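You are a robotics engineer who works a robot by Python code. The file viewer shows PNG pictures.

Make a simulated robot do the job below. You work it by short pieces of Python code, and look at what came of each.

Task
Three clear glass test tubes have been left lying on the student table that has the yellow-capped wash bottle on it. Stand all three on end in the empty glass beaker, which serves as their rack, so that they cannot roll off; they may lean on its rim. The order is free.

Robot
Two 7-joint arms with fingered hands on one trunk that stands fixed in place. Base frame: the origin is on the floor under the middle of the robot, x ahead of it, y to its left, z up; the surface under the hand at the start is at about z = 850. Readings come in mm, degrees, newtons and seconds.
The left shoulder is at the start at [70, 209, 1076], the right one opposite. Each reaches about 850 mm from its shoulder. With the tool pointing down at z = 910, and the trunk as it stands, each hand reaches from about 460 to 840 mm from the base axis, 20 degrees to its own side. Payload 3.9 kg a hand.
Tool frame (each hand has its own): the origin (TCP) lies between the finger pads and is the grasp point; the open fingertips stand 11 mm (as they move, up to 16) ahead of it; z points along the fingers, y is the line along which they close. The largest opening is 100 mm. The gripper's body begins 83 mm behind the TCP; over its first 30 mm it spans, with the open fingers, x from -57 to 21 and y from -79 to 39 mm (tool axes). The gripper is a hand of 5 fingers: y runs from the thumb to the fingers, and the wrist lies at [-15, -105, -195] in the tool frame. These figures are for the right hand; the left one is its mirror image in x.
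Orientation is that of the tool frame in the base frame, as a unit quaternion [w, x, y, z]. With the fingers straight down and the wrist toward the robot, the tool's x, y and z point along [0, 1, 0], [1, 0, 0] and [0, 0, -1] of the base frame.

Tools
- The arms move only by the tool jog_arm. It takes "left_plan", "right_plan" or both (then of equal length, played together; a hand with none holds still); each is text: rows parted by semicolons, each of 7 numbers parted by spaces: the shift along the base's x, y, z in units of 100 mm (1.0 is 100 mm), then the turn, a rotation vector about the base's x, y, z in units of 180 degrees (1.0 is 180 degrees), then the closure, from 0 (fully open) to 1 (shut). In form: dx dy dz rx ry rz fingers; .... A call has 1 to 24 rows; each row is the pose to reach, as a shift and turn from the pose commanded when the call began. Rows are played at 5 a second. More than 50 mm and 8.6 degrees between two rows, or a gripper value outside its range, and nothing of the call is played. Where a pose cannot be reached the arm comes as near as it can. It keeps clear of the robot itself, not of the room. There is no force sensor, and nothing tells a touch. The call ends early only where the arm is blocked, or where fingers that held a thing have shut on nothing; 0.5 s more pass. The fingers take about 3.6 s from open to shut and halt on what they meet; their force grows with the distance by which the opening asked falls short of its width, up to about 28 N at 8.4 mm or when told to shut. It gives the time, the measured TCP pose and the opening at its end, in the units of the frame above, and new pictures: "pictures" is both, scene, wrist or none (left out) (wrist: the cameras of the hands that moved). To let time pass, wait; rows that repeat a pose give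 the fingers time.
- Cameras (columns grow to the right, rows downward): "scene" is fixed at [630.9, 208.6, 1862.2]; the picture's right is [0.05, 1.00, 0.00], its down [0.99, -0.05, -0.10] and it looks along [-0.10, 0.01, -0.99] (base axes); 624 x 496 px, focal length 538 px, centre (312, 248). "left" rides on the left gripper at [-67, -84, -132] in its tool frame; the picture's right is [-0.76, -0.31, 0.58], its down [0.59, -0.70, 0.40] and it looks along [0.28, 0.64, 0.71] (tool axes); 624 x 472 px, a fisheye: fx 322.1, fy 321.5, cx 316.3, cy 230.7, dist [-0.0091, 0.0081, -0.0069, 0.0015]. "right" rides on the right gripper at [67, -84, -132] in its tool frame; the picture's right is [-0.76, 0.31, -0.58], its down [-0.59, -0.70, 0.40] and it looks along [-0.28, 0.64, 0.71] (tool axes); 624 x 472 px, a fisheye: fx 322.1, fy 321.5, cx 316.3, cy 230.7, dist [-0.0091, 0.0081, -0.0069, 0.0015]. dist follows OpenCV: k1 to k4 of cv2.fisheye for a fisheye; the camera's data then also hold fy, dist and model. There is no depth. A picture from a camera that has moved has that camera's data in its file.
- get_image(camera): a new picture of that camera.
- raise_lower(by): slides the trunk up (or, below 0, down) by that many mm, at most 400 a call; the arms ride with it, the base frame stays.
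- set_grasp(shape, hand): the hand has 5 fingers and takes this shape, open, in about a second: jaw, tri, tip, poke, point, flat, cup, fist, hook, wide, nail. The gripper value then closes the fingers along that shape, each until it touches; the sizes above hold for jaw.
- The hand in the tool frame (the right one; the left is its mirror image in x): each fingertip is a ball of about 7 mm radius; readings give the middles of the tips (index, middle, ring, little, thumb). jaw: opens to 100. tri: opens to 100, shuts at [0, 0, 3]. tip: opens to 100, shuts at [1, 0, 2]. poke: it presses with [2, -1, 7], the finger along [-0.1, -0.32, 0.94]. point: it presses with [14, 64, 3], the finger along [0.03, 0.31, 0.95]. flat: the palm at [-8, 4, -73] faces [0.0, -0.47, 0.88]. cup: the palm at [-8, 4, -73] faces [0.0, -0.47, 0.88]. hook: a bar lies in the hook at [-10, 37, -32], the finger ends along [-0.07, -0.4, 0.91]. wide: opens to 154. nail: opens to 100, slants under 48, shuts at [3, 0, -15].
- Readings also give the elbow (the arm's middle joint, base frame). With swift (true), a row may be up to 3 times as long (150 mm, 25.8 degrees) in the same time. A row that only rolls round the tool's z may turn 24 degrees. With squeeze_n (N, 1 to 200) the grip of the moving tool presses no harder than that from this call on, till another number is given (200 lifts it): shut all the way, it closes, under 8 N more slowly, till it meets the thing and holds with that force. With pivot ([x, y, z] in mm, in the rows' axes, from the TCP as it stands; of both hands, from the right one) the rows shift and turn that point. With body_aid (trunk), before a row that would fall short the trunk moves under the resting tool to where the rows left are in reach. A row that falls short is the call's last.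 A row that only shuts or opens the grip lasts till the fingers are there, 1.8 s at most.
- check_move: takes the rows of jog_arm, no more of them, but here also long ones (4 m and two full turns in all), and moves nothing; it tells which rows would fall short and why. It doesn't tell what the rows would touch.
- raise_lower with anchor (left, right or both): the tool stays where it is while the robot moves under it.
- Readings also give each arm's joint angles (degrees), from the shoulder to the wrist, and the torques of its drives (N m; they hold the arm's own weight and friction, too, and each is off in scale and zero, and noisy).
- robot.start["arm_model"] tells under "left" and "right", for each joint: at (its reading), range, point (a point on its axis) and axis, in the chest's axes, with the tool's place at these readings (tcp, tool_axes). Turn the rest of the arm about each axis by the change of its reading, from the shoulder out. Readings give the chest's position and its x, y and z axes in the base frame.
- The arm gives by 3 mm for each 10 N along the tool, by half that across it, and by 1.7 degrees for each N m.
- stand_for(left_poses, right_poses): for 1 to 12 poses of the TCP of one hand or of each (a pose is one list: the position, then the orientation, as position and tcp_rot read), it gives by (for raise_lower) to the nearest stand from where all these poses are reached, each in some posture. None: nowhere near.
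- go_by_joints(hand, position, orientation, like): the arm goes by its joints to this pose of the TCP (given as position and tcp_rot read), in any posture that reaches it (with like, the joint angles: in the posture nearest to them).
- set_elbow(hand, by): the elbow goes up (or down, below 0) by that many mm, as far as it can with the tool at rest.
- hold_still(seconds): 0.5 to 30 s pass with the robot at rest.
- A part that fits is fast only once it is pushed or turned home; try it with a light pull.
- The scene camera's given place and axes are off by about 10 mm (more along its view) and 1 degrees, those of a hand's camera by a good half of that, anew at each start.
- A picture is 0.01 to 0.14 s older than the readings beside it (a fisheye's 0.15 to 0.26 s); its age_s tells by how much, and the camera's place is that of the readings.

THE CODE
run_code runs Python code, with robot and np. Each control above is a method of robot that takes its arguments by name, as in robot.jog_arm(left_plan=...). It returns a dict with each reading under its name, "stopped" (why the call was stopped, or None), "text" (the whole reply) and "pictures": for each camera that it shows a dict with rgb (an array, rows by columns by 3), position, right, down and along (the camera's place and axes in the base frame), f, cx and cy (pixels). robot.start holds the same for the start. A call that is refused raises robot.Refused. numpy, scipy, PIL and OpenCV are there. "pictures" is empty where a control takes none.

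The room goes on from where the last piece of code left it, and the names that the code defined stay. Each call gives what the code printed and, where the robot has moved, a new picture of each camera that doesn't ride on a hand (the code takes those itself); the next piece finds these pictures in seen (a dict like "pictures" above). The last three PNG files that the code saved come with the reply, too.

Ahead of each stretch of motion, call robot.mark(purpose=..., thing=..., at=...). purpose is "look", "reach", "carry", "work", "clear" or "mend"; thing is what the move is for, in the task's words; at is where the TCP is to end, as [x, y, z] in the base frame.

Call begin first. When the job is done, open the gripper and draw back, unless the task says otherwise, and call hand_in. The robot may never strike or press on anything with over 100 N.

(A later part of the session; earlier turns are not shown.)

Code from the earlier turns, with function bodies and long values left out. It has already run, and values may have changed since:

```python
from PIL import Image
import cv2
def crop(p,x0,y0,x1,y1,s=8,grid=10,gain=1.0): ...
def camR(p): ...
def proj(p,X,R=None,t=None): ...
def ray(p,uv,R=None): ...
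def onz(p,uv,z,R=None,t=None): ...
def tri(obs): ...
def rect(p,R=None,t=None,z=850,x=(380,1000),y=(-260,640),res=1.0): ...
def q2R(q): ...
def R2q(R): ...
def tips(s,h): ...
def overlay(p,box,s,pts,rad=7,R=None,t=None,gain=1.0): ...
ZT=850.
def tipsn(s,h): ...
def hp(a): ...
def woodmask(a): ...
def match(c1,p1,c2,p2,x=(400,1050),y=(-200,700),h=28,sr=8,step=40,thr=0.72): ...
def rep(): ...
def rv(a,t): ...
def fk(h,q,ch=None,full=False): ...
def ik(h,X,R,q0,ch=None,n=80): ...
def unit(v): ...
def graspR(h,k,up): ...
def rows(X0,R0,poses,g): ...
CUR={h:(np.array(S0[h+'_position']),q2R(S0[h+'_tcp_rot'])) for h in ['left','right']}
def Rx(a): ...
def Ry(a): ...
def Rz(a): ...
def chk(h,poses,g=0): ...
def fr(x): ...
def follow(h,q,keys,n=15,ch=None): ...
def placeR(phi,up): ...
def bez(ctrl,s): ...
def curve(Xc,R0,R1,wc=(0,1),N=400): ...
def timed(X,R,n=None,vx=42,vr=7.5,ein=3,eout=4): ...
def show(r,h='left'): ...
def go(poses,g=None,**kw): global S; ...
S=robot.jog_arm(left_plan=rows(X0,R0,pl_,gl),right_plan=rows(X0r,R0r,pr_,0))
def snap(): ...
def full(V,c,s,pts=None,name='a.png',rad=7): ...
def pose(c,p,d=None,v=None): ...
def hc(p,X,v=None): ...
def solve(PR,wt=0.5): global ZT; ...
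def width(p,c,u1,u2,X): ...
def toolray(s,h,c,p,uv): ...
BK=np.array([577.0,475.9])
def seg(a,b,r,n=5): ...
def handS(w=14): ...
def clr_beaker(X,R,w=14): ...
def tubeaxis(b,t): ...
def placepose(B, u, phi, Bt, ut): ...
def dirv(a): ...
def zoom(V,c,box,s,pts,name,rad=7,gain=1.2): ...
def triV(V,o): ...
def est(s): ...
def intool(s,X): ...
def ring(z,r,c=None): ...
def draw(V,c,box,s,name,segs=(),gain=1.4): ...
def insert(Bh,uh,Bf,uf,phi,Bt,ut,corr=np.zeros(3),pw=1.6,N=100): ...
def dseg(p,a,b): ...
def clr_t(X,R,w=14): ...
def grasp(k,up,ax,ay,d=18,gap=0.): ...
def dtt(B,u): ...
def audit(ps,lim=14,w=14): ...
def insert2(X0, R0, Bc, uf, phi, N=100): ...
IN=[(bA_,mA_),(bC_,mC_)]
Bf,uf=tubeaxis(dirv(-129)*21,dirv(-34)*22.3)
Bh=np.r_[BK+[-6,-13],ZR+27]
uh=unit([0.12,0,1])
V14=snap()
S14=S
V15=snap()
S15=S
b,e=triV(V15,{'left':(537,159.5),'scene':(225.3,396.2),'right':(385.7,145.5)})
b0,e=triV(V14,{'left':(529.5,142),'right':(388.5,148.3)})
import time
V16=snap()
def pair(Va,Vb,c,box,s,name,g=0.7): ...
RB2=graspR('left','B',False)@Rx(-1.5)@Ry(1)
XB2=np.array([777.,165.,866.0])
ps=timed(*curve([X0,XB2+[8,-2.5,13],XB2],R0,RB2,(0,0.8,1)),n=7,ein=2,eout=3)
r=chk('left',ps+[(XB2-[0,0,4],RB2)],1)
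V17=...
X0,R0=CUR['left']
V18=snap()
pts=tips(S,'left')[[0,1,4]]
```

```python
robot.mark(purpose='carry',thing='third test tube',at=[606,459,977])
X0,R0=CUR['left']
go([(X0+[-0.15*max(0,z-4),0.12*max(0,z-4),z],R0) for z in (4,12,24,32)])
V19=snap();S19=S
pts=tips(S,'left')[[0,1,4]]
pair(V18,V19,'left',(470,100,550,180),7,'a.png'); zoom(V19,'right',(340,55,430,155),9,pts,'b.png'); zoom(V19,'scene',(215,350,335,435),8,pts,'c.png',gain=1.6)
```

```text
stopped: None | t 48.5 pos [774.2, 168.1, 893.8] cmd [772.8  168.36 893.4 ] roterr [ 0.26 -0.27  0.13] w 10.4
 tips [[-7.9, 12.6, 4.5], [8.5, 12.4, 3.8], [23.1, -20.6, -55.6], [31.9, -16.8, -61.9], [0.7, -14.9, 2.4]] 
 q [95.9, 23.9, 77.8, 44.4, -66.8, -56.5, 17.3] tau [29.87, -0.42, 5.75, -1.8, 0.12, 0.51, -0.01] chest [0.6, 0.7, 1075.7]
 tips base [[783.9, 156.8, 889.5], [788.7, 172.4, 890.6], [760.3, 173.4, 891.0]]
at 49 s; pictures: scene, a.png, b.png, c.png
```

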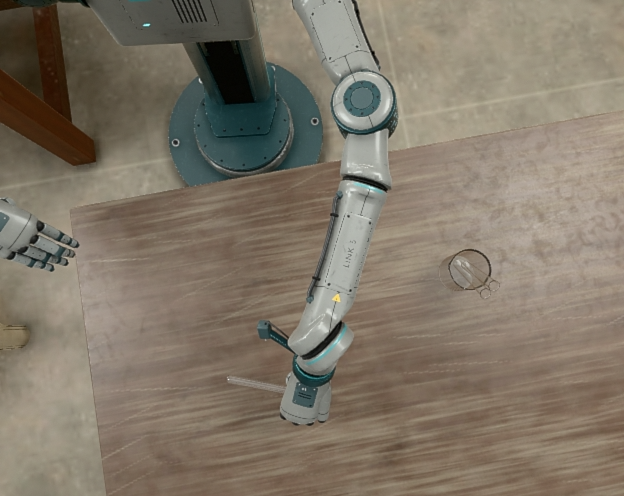

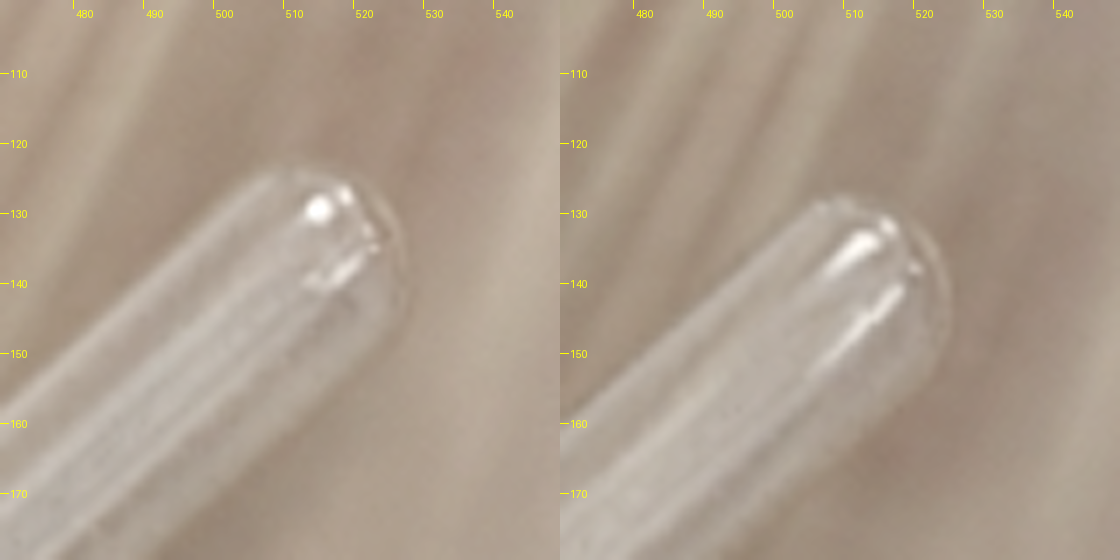

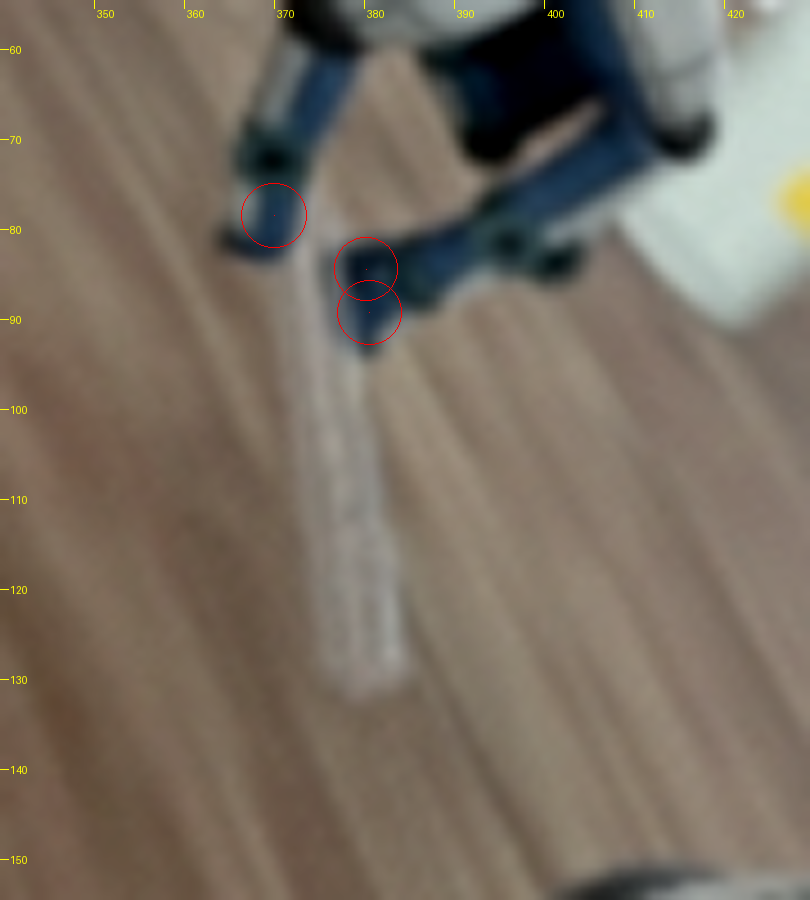

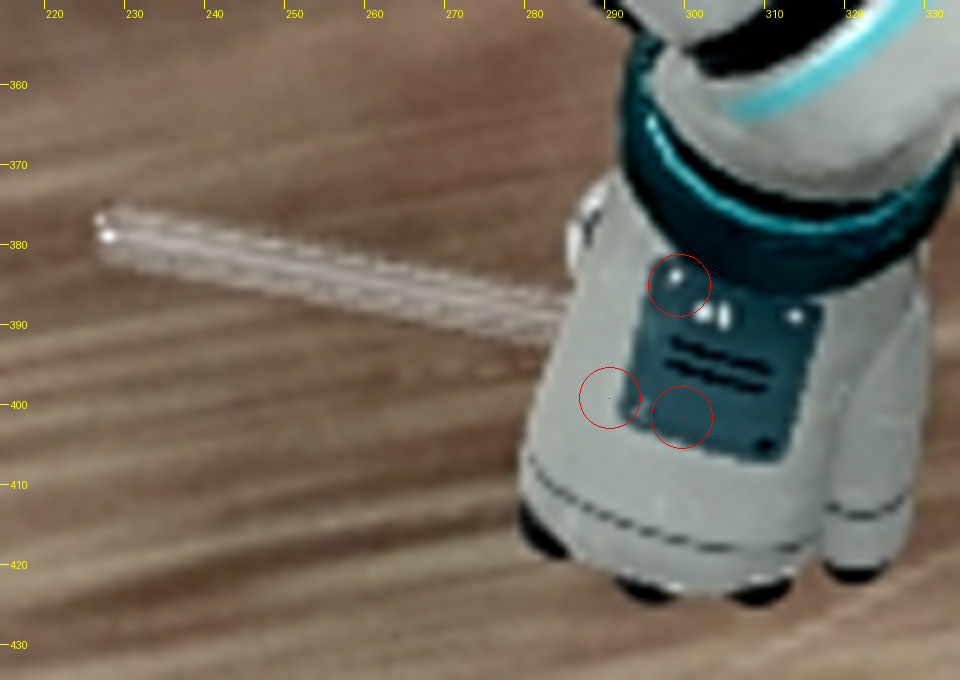

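```python
b,e=triV(V19,{'left':(511,141.7),'scene':(229.8,379.1),'right':(379.8,127.8)}); x,R=np.array(S19['left_position']),q2R(S19['left_tcp_rot'])
Bt=(b-x)@R; ut=unit(np.array([0,-0.8,4.8])-Bt); mt=Bt+143*ut; print(b,e,Bt,ut,mt)
phi=75; corr=np.zeros(3)
XF,RF=placepose(Bf,uf,phi,Bt,ut); XH,RH=placepose(Bh,uh,phi,Bt,ut)
print(XF,clr_beaker(XF,RF,26),clr_t(XF,RF,13))
X0,R0=CUR['left']
ps=timed(*curve([X0,X0+[-20,25,140],XH+[5,-85,55],XH],R0,RH,(0,0.25,0.95,1)),vx=34,vr=7,ein=3,eout=4)
ok=audit(ps); r=chk('left',ps+[(XF,RF)],1); print(len(ps),r['text'][:200],ok)
if ok and r['text'].startswith('every'):
    robot.mark(purpose='carry',thing='third test tube',at=[float(a) for a in XF])
    go(ps)
    V20=snap();S20=S
    x,R=CUR['left']; sg=[(x+R@mt,x+R@Bt)]+IN
    draw(V20,'left',(270,0,624,360),3,'a.png',sg); draw(V20,'scene',(400,205,540,315),8,'b.png',sg)
```

```text
[743.76  49.19 880.51] [np.float64(0.527434873278746), np.float64(0.5369208750450175), np.float64(0.060021555420289856)] [-122.78    7.4    10.66] [ 1.   -0.07 -0.05] [19.74 -2.12  3.86]
[606.54 460.02 976.25] (np.float64(11.680468873384683), array([-8.5, 20. ,  4. ]), np.float64(99.09113156351464)) 7.974548038411562
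[771. 170. 901.] [741.  51. 886.] [237.6 242.9 329.4 306.6] 39
[768. 174. 917.] [737.  57. 896.] [245.1 248.7 321.  301.1] 54
[761. 182. 940.] [730.  67. 909.] [255.7 257.  306.4 290.3] 76
[749. 197. 968.] [718.  85. 924.] [266.4 267.1 285.2 273.1] 103
[735. 213. 993.] [704. 108. 935.] [254.1 264.5 263.9 256. ] 127
[ 720.  231. 1015.] [690. 134. 945.] [236.6 245.  243.7 240.2] 148
[ 704.  250. 1035.] [676. 162. 953.] [220.1 224.5 224.7 225.9] 167
[ 688.  271. 1053.] [661. 193. 961.] [205.  204.9 207.1 213.5] 184
[ 672.  293. 1069.] [646. 227. 967.] [191.7 186.6 191.2 197.5] 200
[ 655.  316. 1082.] [631. 263. 974.] [180.4 169.8 175.  173.2] 213
[ 638.  341. 1094.] [616. 301. 980.] [171.4 154.8 151.7 140.6] 225
[ 621.  368. 1103.] [601. 342. 984.] [163.2 141.  121.4 101.4] 227
[ 605.  397. 1108.] [588. 384. 987.] [152.7 122.9  87.5  63.7] 216
[ 594.  422. 1108.] [578. 418. 985.] [144.9 108.6  58.9  38.8] 205
[ 588.  440. 1103.] [573. 442. 981.] [138.2  95.3  40.7  27.6] 194
[ 586.  452. 1098.] [571. 456. 975.] [132.4  85.1  30.7  25.3] 186
[ 585.  458. 1095.] [571. 463. 972.] [128.7  79.7  26.4  25.4] 182
17 every row is in reach
left fingertips at the last pose, as now bent (base frame): [[615.0, 460.0, 963.0], [621.0, 461.0, 979.0], [585.0, 415.0, 1014.0], [590.0, 408.0, 1023.0], [594.0, 468.0, 981.0]] True
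stopped: None | t 52.4 pos [584.0, 459.0, 1093.3] cmd [ 585.22  458.06 1094.55] roterr [-0.15  0.06  0.15] w 10.3
 tips [[-7.8, 12.8, 2.8], [9.8, 11.0, 3.0], [23.1, -20.6, -55.6], [32.8, -16.9, -62.9], [1.2, -14.7, 2.7]] 
 q [138.2, 73.7, 48.6, 115.7, -129.6, -90.6, 19.0] tau [16.91, -5.9, 8.32, -2.37, -0.76, -0.34, 0.02] chest [0.6, -0.7, 1075.2]
 tips base [[595.3, 458.1, 1083.1], [597.1, 459.3, 1100.7], [571.0, 465.5, 1096.9]]
at 52 s; pictures: scene, a.png, b.png
```

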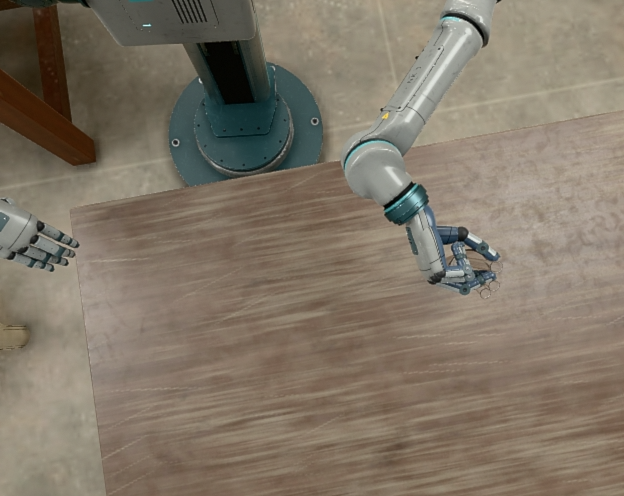

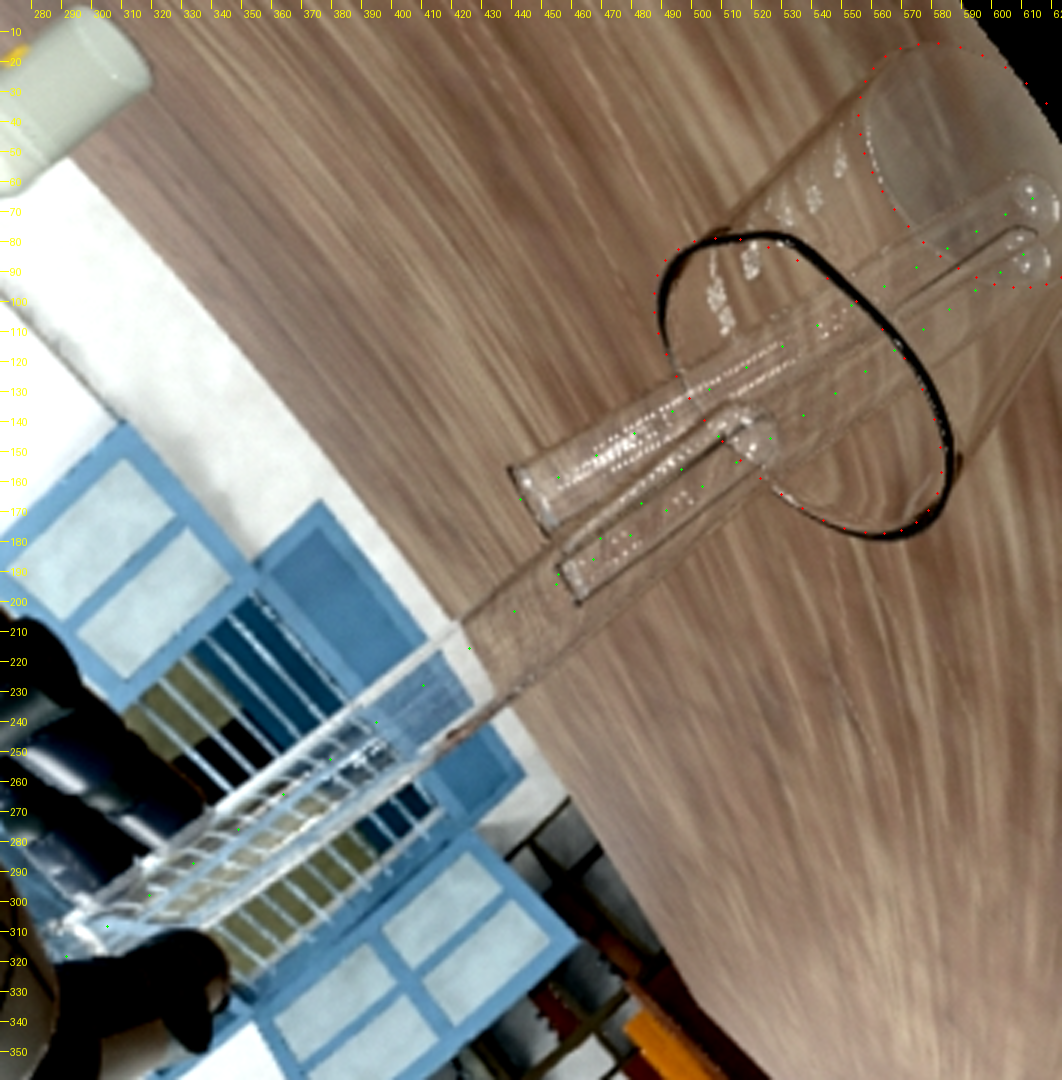

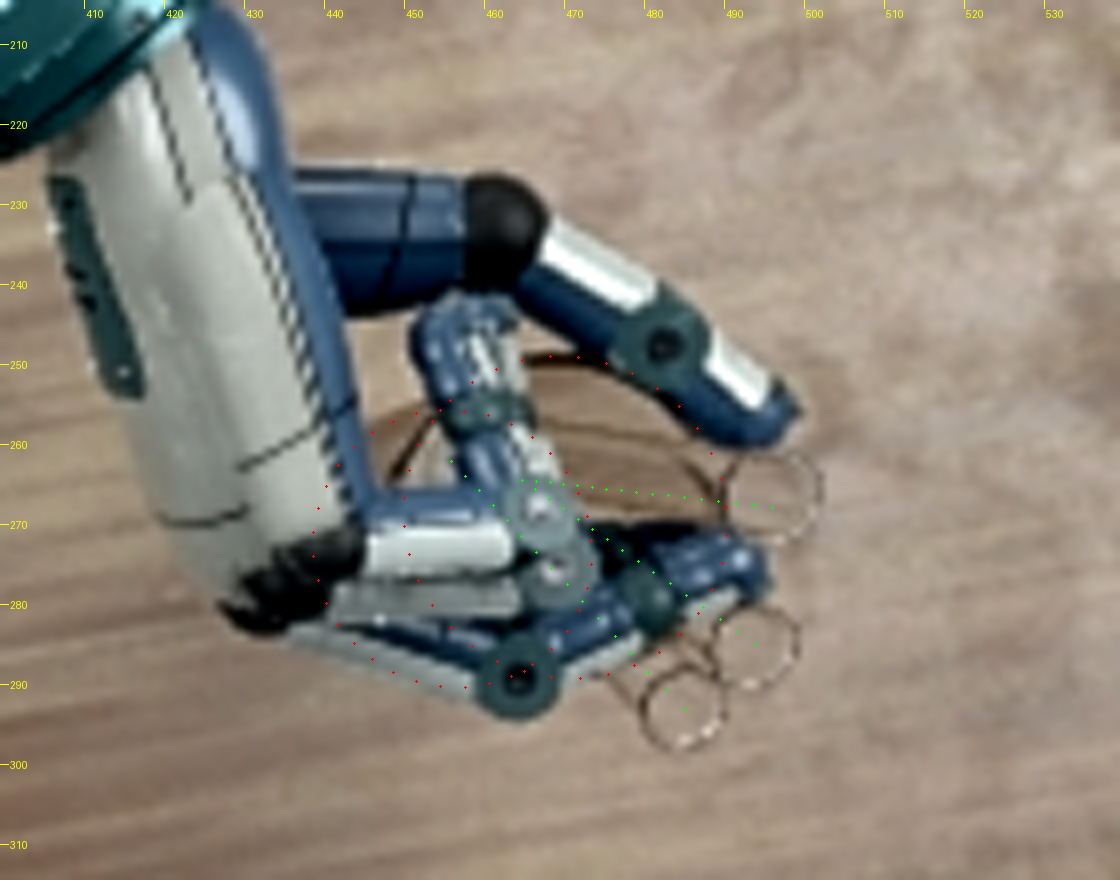

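```python
pair(V19,V20,'left',(475,115,545,185),9,'a.png',g=1)
crop(V20['scene'],445,245,510,285,16,grid=5,gain=1.8).save('b.png')
x,R=CUR['left']; pz=pose('scene',V20['scene'])
m=onz(V20['scene'],(496,266),(x+R@mt)[2]-0.5,*pz); print('mouth',m,x+R@mt,'foot pred',x+R@Bt)
Rl,tl=pose('left',V20['left']); d=ray(V20['left'],(515,148.5),Rl)
for s in range(155,185,4):
    X=tl+d*s; print(s,X,np.linalg.norm(X-m).round(1),proj(V20['scene'],X,*pz),(X-np.array(S20['left_position']))@q2R(S20['left_tcp_rot']))
```

```text
mouth [ 585.29  463.17 1113.48] [ 588.04  462.9  1113.98] foot pred [571.  462.9 972. ]
155 [558.49 454.5  979.39] 137.0 [[462.06 256.98]] [-116.78   -2.39   -1.5 ]
159 [560.84 457.04 977.39] 138.4 [[463.4  258.43]] [-118.2    -0.46    1.7 ]
163 [563.2  459.57 975.39] 139.9 [[464.74 259.89]] [-119.62    1.48    4.9 ]
167 [565.56 462.11 973.39] 141.5 [[466.07 261.33]] [-121.04    3.41    8.1 ]
171 [567.91 464.65 971.39] 143.2 [[467.4  262.78]] [-122.46    5.35   11.3 ]
175 [570.27 467.19 969.39] 144.9 [[468.72 264.21]] [-123.88    7.28   14.5 ]
179 [572.63 469.72 967.38] 146.8 [[470.04 265.64]] [-125.3     9.22   17.7 ]
183 [574.99 472.26 965.38] 148.7 [[471.36 267.07]] [-126.72   11.15   20.9 ]
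at 52 s; pictures: a.png, b.png
```

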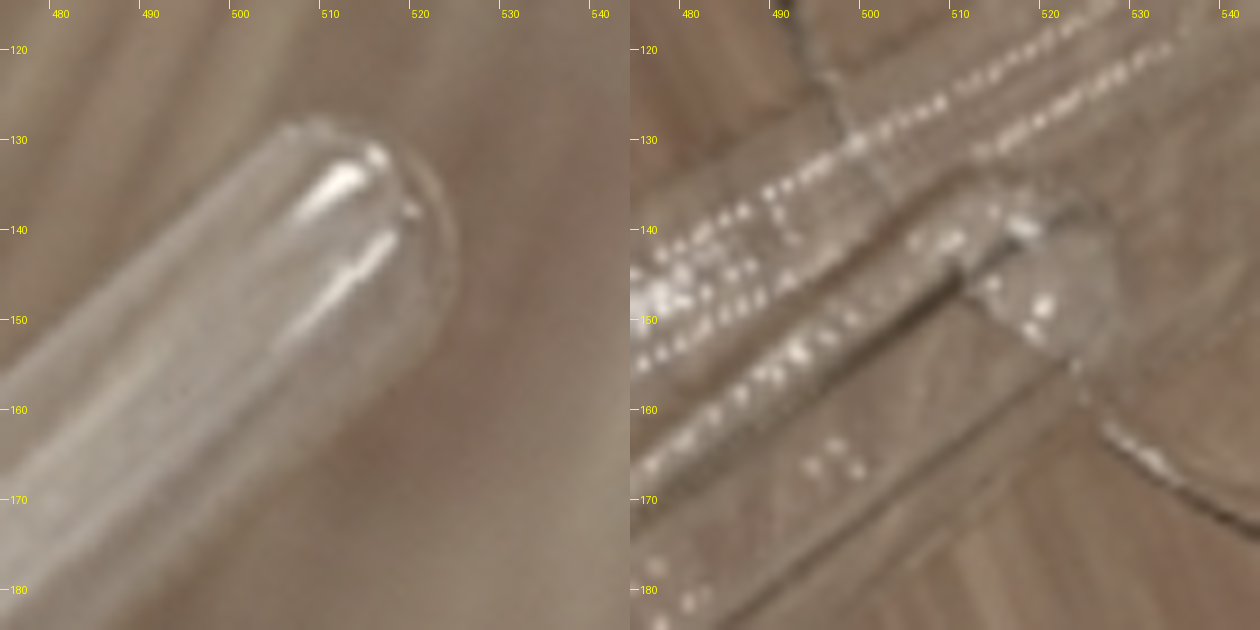

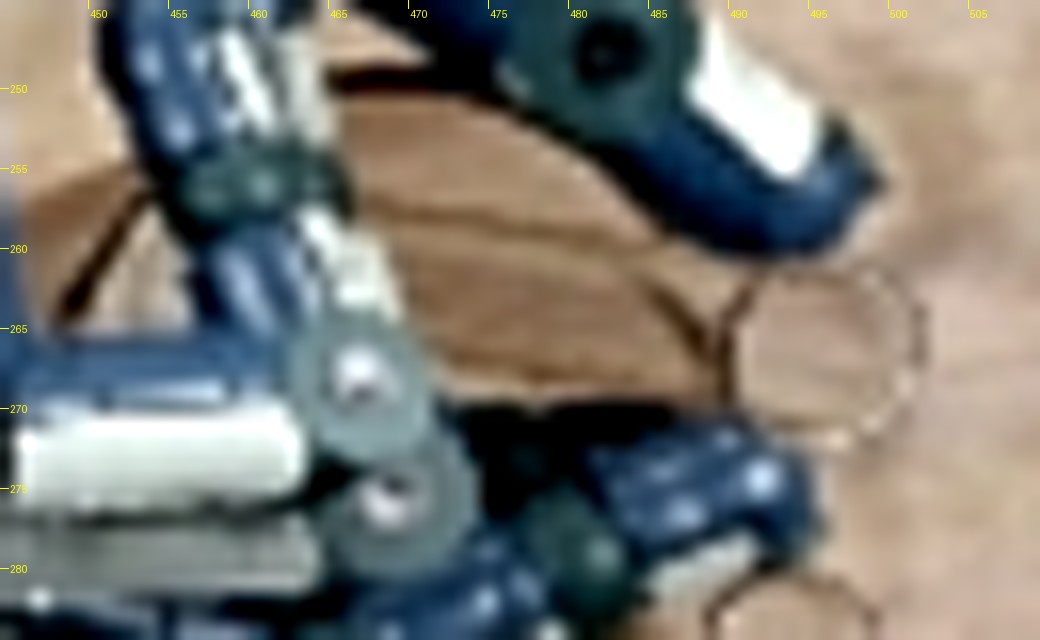

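```python
b=np.array([566.6,463.2,971.8]); mt=(m-x)@R; Bt=(b-x)@R; ut=unit(mt-Bt)
Bf,uf=tubeaxis(dirv(-128)*20.7,dirv(-32)*22.3); Bf[2]=ZT+9.5
ps=timed(*insert2(*CUR['left'],[np.r_[BK+[-10,-16],ZT+50],Bf],uf,phi),vx=17,vr=4,ein=1,eout=7)
audit(ps); r=chk('left',ps,1); print(r['text'][:100])
if r['text'].startswith('every'):
    go(ps)
    V21=snap();S21=S
    x,R=CUR['left']; sg=[(x+R@mt,x+R@Bt)]+IN
    draw(V21,'left',(260,30,600,370),3,'a.png',sg); draw(V21,'scene',(410,225,530,325),8,'b.png',sg)
```

```text
[ 587.  458. 1087.] [567. 463. 965.] [121.2  72.7  26.9  18.2] 176
[ 590.  458. 1072.] [567. 462. 950.] [106.3  59.3  21.3   9.6] 165
[ 593.  458. 1057.] [567. 462. 936.] [91.3 46.6 16.1  8.3] 155
[ 596.  458. 1043.] [566. 461. 922.] [76.3 34.  11.4  7.8] 145
[ 599.  459. 1028.] [566. 461. 908.] [61.3 21.6  7.3  7.3] 134
[ 601.  459. 1015.] [566. 460. 896.] [48.2 13.3  4.6  6.8] 125
[ 604.  459. 1004.] [566. 460. 885.] [37.2  9.7  3.1  6.4] 118
[606. 460. 994.] [565. 460. 877.] [28.2  8.5  2.5  6. ] 112
[607. 460. 987.] [565. 460. 870.] [21.3  8.   2.4  5.8] 107
[609. 460. 982.] [565. 460. 865.] [16.4  8.5  2.3  5.3] 104
[609. 460. 978.] [564. 460. 862.] [13.3  6.5  2.2  4. ] 101
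[610. 461. 976.] [564. 460. 860.] [11.9  5.5  2.1  3.2] 100
every row is in reach
left fingertips at the last pose, as now bent (base frame): [[618.0, 460.0, 96
stopped: None | t 55.2 pos [609.1, 460.2, 976.3] cmd [609.91 460.58 975.98] roterr [ 0.1   0.22 -0.16] w 10.8
 tips [[-7.8, 12.8, 2.8], [9.8, 11.0, 3.0], [23.1, -20.6, -55.6], [32.8, -16.9, -62.9], [1.2, -14.7, 2.7]] 
 q [128.0, 67.2, 44.2, 107.9, -127.4, -81.9, 18.5] tau [16.72, -4.44, 7.42, -1.83, -0.36, -0.26, 0.02] chest [0.4, -0.8, 1075.7]
 tips base [[617.8, 458.5, 963.9], [623.5, 460.5, 980.5], [597.4, 467.2, 982.4]]
at 55 s; pictures: scene, a.png, b.png
```

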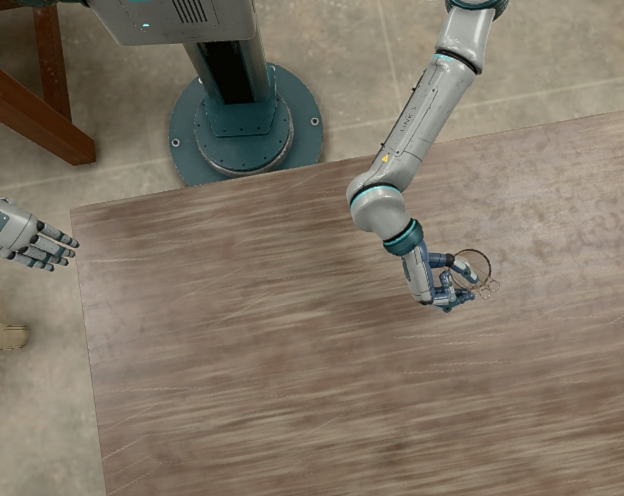

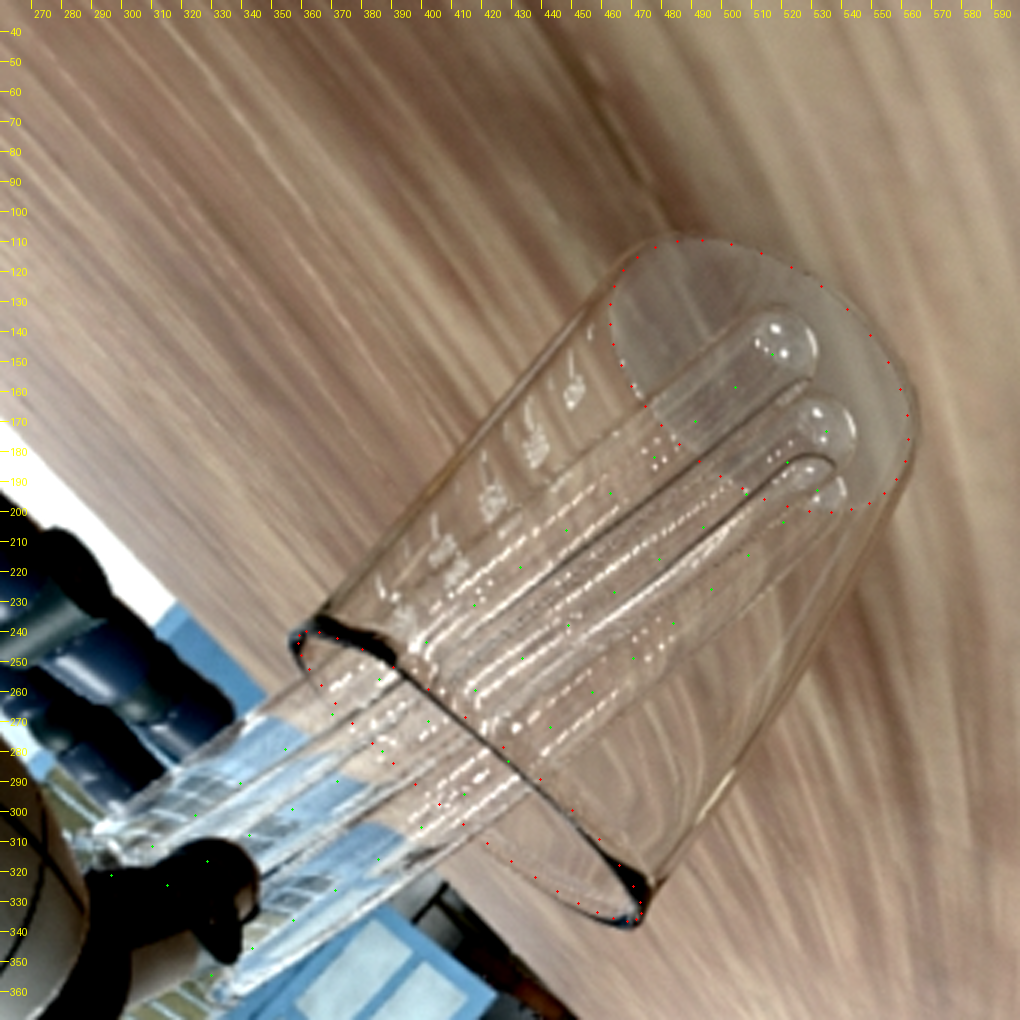

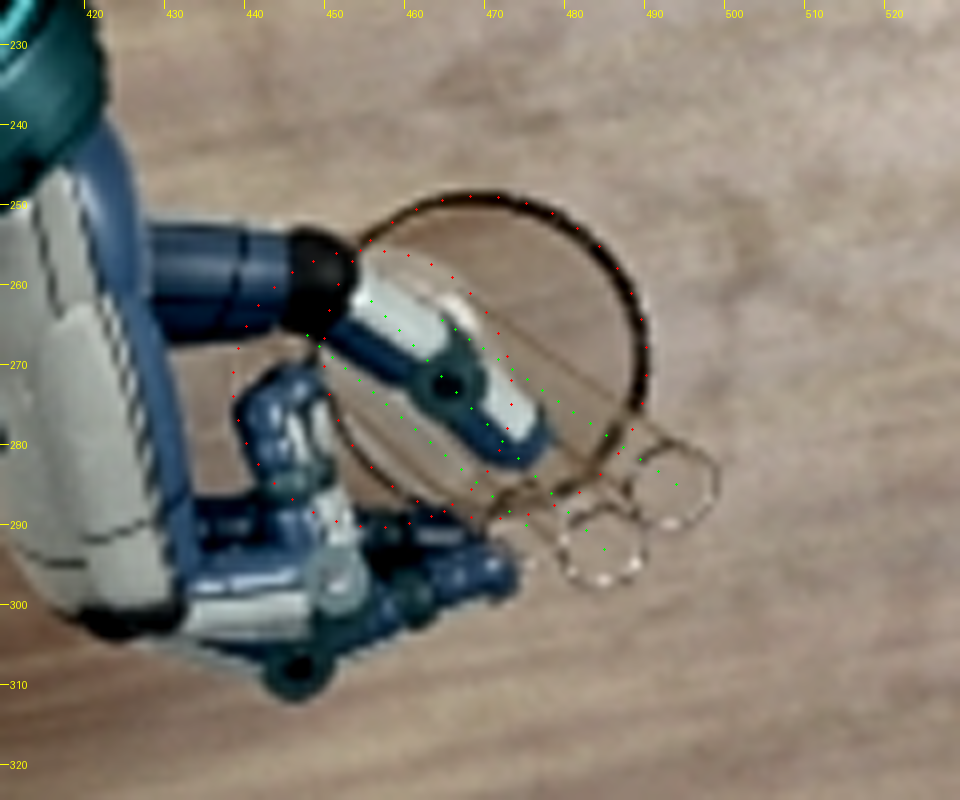

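```python
X0,R0=CUR['left']; X1=X0+[0,0,-0.6]
robot.mark(purpose='clear',thing='third test tube',at=[float(a) for a in X1])
go([(X1,R0)],[0.68])
V22=snap();S22=S
draw(V22,'left',(260,30,600,370),3,'a.png',sg); draw(V22,'scene',(410,225,530,325),8,'b.png',sg)
```

```text
stopped: None | t 56.7 pos [609.0, 460.3, 975.9] cmd [609.91 460.58 975.38] roterr [ 0.1   0.22 -0.16] w 32.2
 tips [[-8.0, 23.7, 4.6], [7.6, 22.9, 3.4], [22.6, -17.2, -40.6], [32.6, -15.9, -49.2], [1.3, -24.0, 2.9]] 
 q [128.0, 67.2, 44.2, 108.0, -127.4, -81.9, 18.5] tau [18.54, -4.49, 7.93, -1.82, -0.68, -0.32, 0.06] chest [0.5, -0.7, 1075.6]
 tips base [[627.6, 457.0, 958.9], [633.1, 457.3, 973.5], [589.2, 470.3, 985.6]]
at 57 s; pictures: scene, a.png, b.png
```

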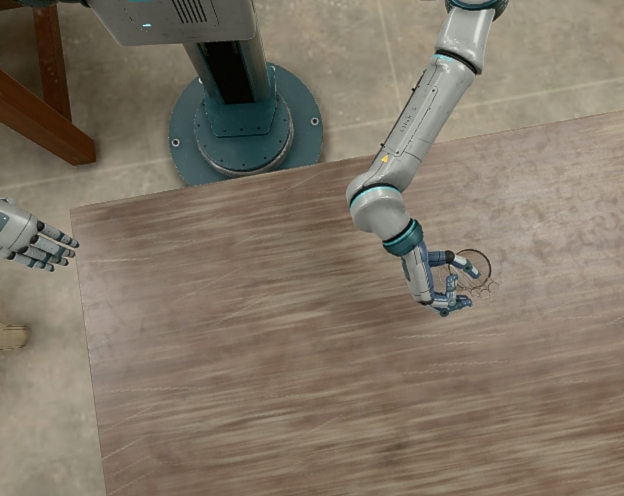

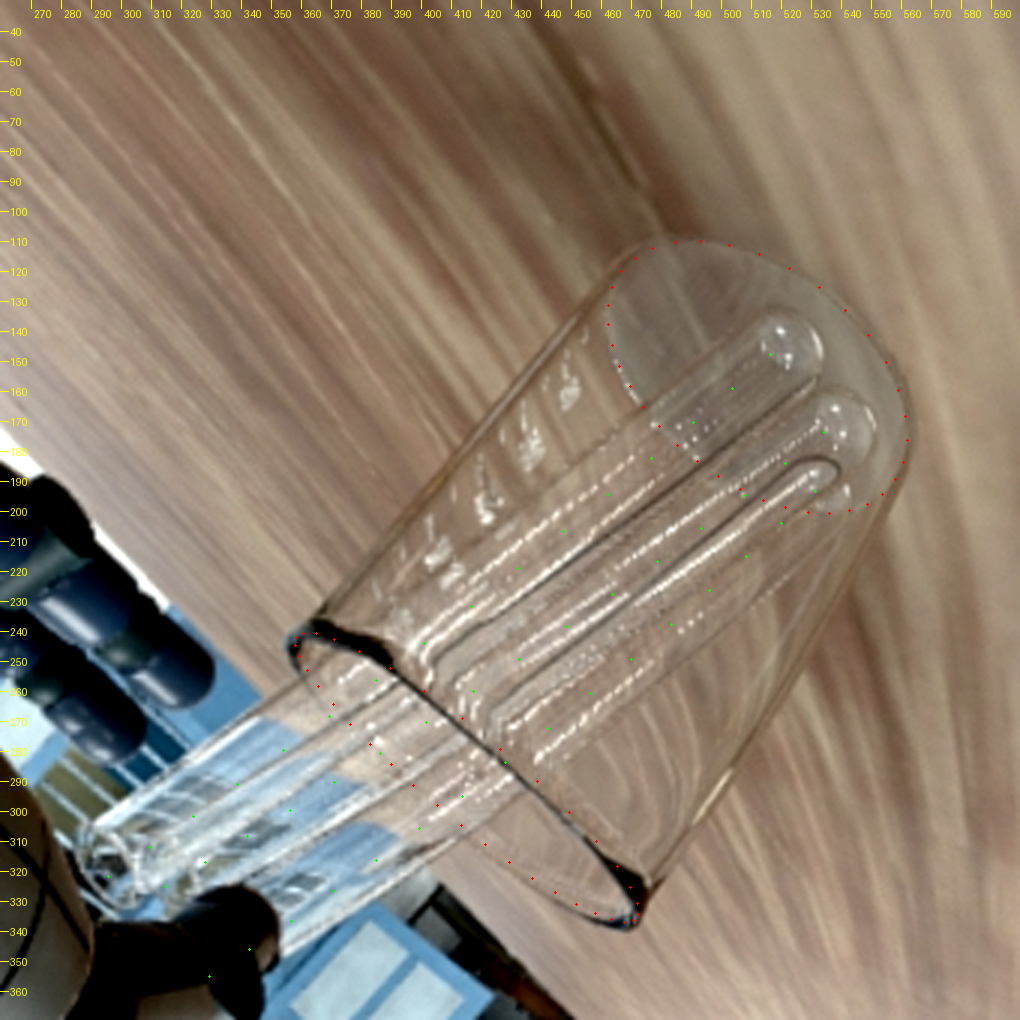

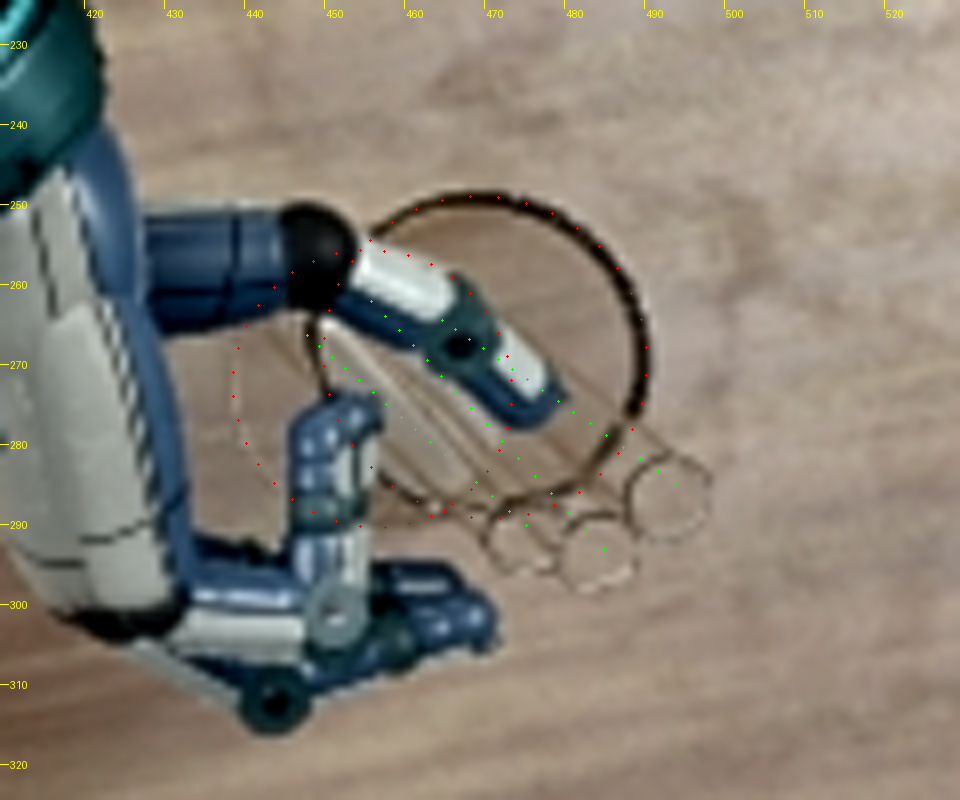

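```python
X0,R0=CUR['left']; IN.append((X0+R0@Bt,X0+R0@mt))
XE=X0+[0,-115,90]
ps=timed(*curve([X0,X0-R0[:,2]*28+R0@ut*38,XE],R0,R0),n=10,ein=3,eout=3)
gs=[0.68,0.68,0.68,0.6,0.5,0.4,0.3,0.2,0.1,0.0]
ok=True
for (X,R),g in zip(ps,gs):
    v=np.array([clr_beaker(X,R,100*(1-g))[0],clr_t(X,R,100*(1-g))]); print(X.round(),v); ok&=v.min()>4
r=chk('left',ps,gs); print(r['text'][:100])
if ok and r['text'].startswith('every'):
    robot.mark(purpose='clear',thing='test tubes in the beaker',at=[float(a) for a in XE])
    go(ps,gs)
    V23=snap(); time.sleep(2); V24=snap()
    pair(V23,V24,'scene',(425,235,515,315),7,'a.png',g=1)
    Image.fromarray(cv2.resize(V24['left']['rgb'][::-1,::-1],None,fx=2,fy=2,interpolation=cv2.INTER_CUBIC)).save('b.png')
    draw(V24,'scene',(420,225,540,325),8,'c.png',IN)
```

```text
[611. 458. 980.] [19.04  4.38]
[612. 451. 988.] [27.42  6.96]
[ 613.  441. 1000.] [40.42 14.82]
[ 613.  425. 1014.] [59.13 33.61]
[ 613.  408. 1027.] [78.36 54.51]
[ 613.  391. 1039.] [97.88 75.77]
[ 612.  373. 1050.] [117.67  97.14]
[ 611.  359. 1058.] [133.07 113.6 ]
[ 610.  350. 1063.] [143.96 125.12]
[ 610.  346. 1065.] [150.31 131.75]
every row is in reach
left fingertips at the last pose, as now bent (base frame): [[627.0, 342.0, 10
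stopped: None | t 59.2 pos [608.6, 345.7, 1064.4] cmd [ 609.91  345.58 1065.38] roterr [ 0.1   0.22 -0.16] w 99.8
 tips [[-9.8, 55.6, -0.7], [8.4, 57.1, 4.8], [23.3, -17.1, -40.7], [33.0, -15.8, -48.8], [-0.3, -58.6, 3.8]] 
 q [132.7, 51.3, 52.7, 108.9, -104.5, -99.7, 26.1] tau [20.11, -3.11, 7.83, -4.02, -0.71, -0.4, 0.02] chest [0.5, 0.5, 1075.4]
 tips base [[653.2, 327.8, 1034.7], [663.3, 333.9, 1049.6], [558.0, 366.7, 1085.5]]
at 59 s; pictures: scene, a.png, b.png, c.png
```

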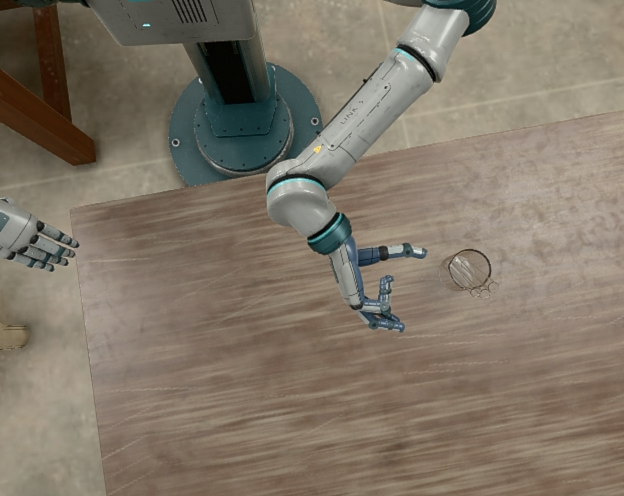

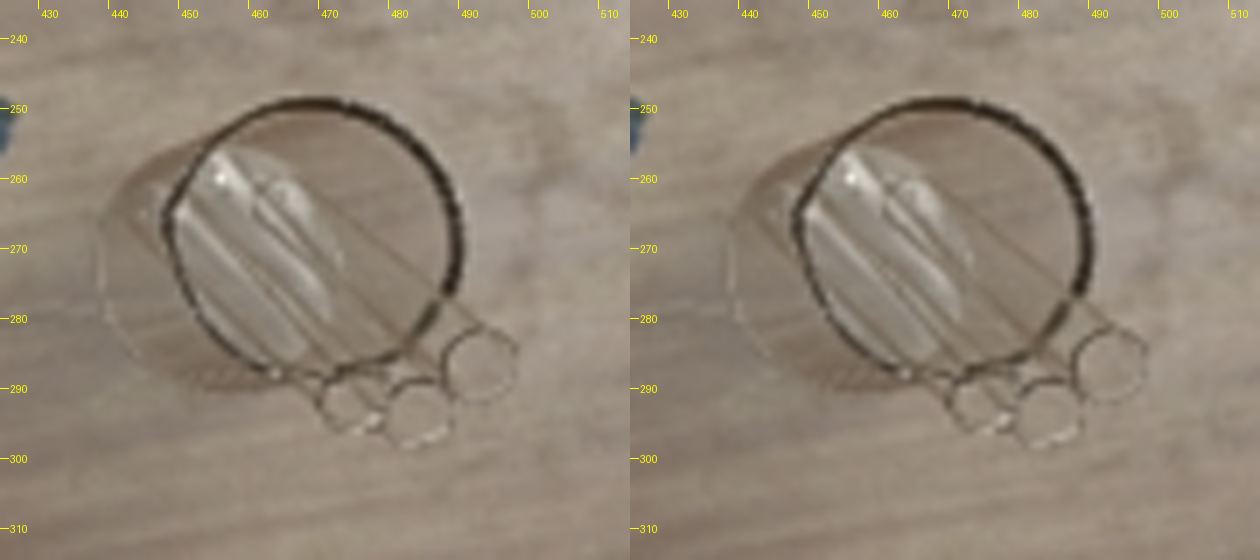

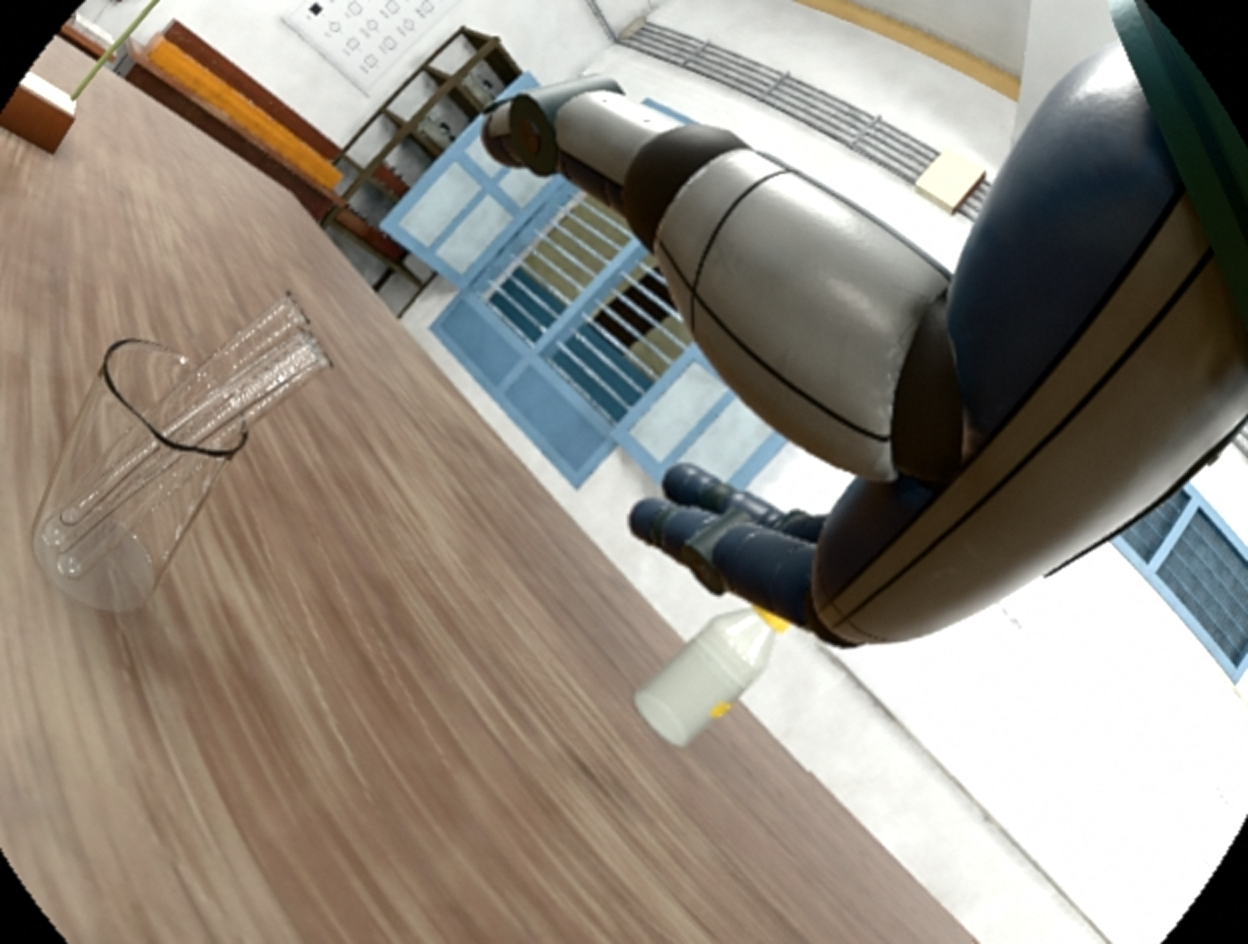

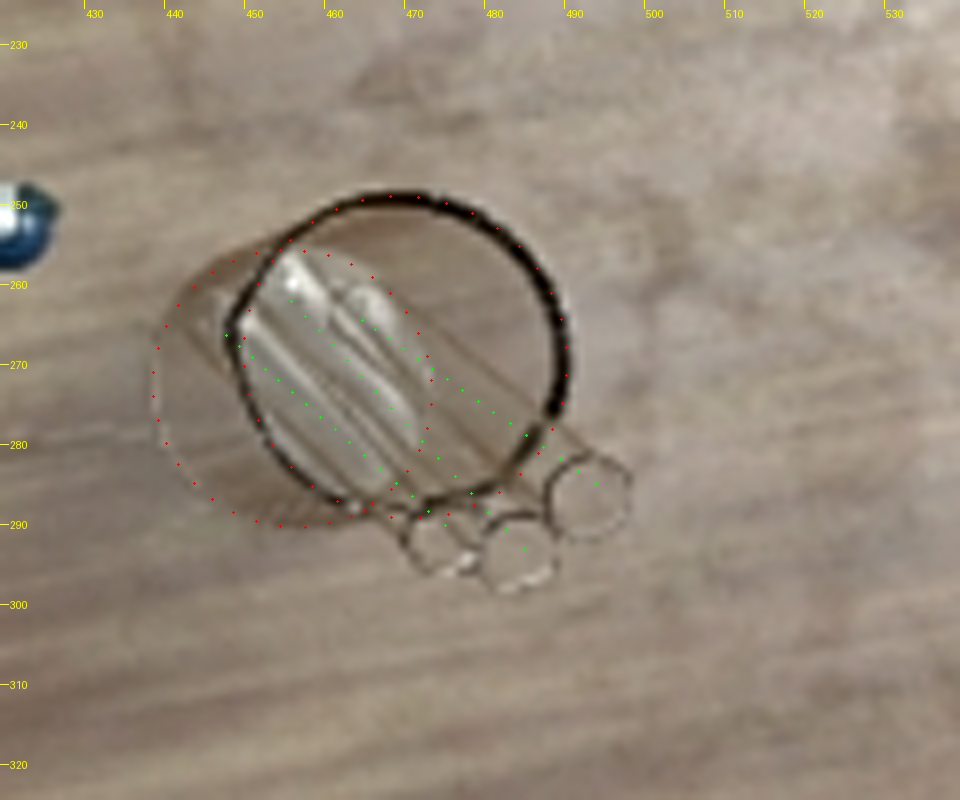

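Request:
hand_in()

```text
Handed in.
```

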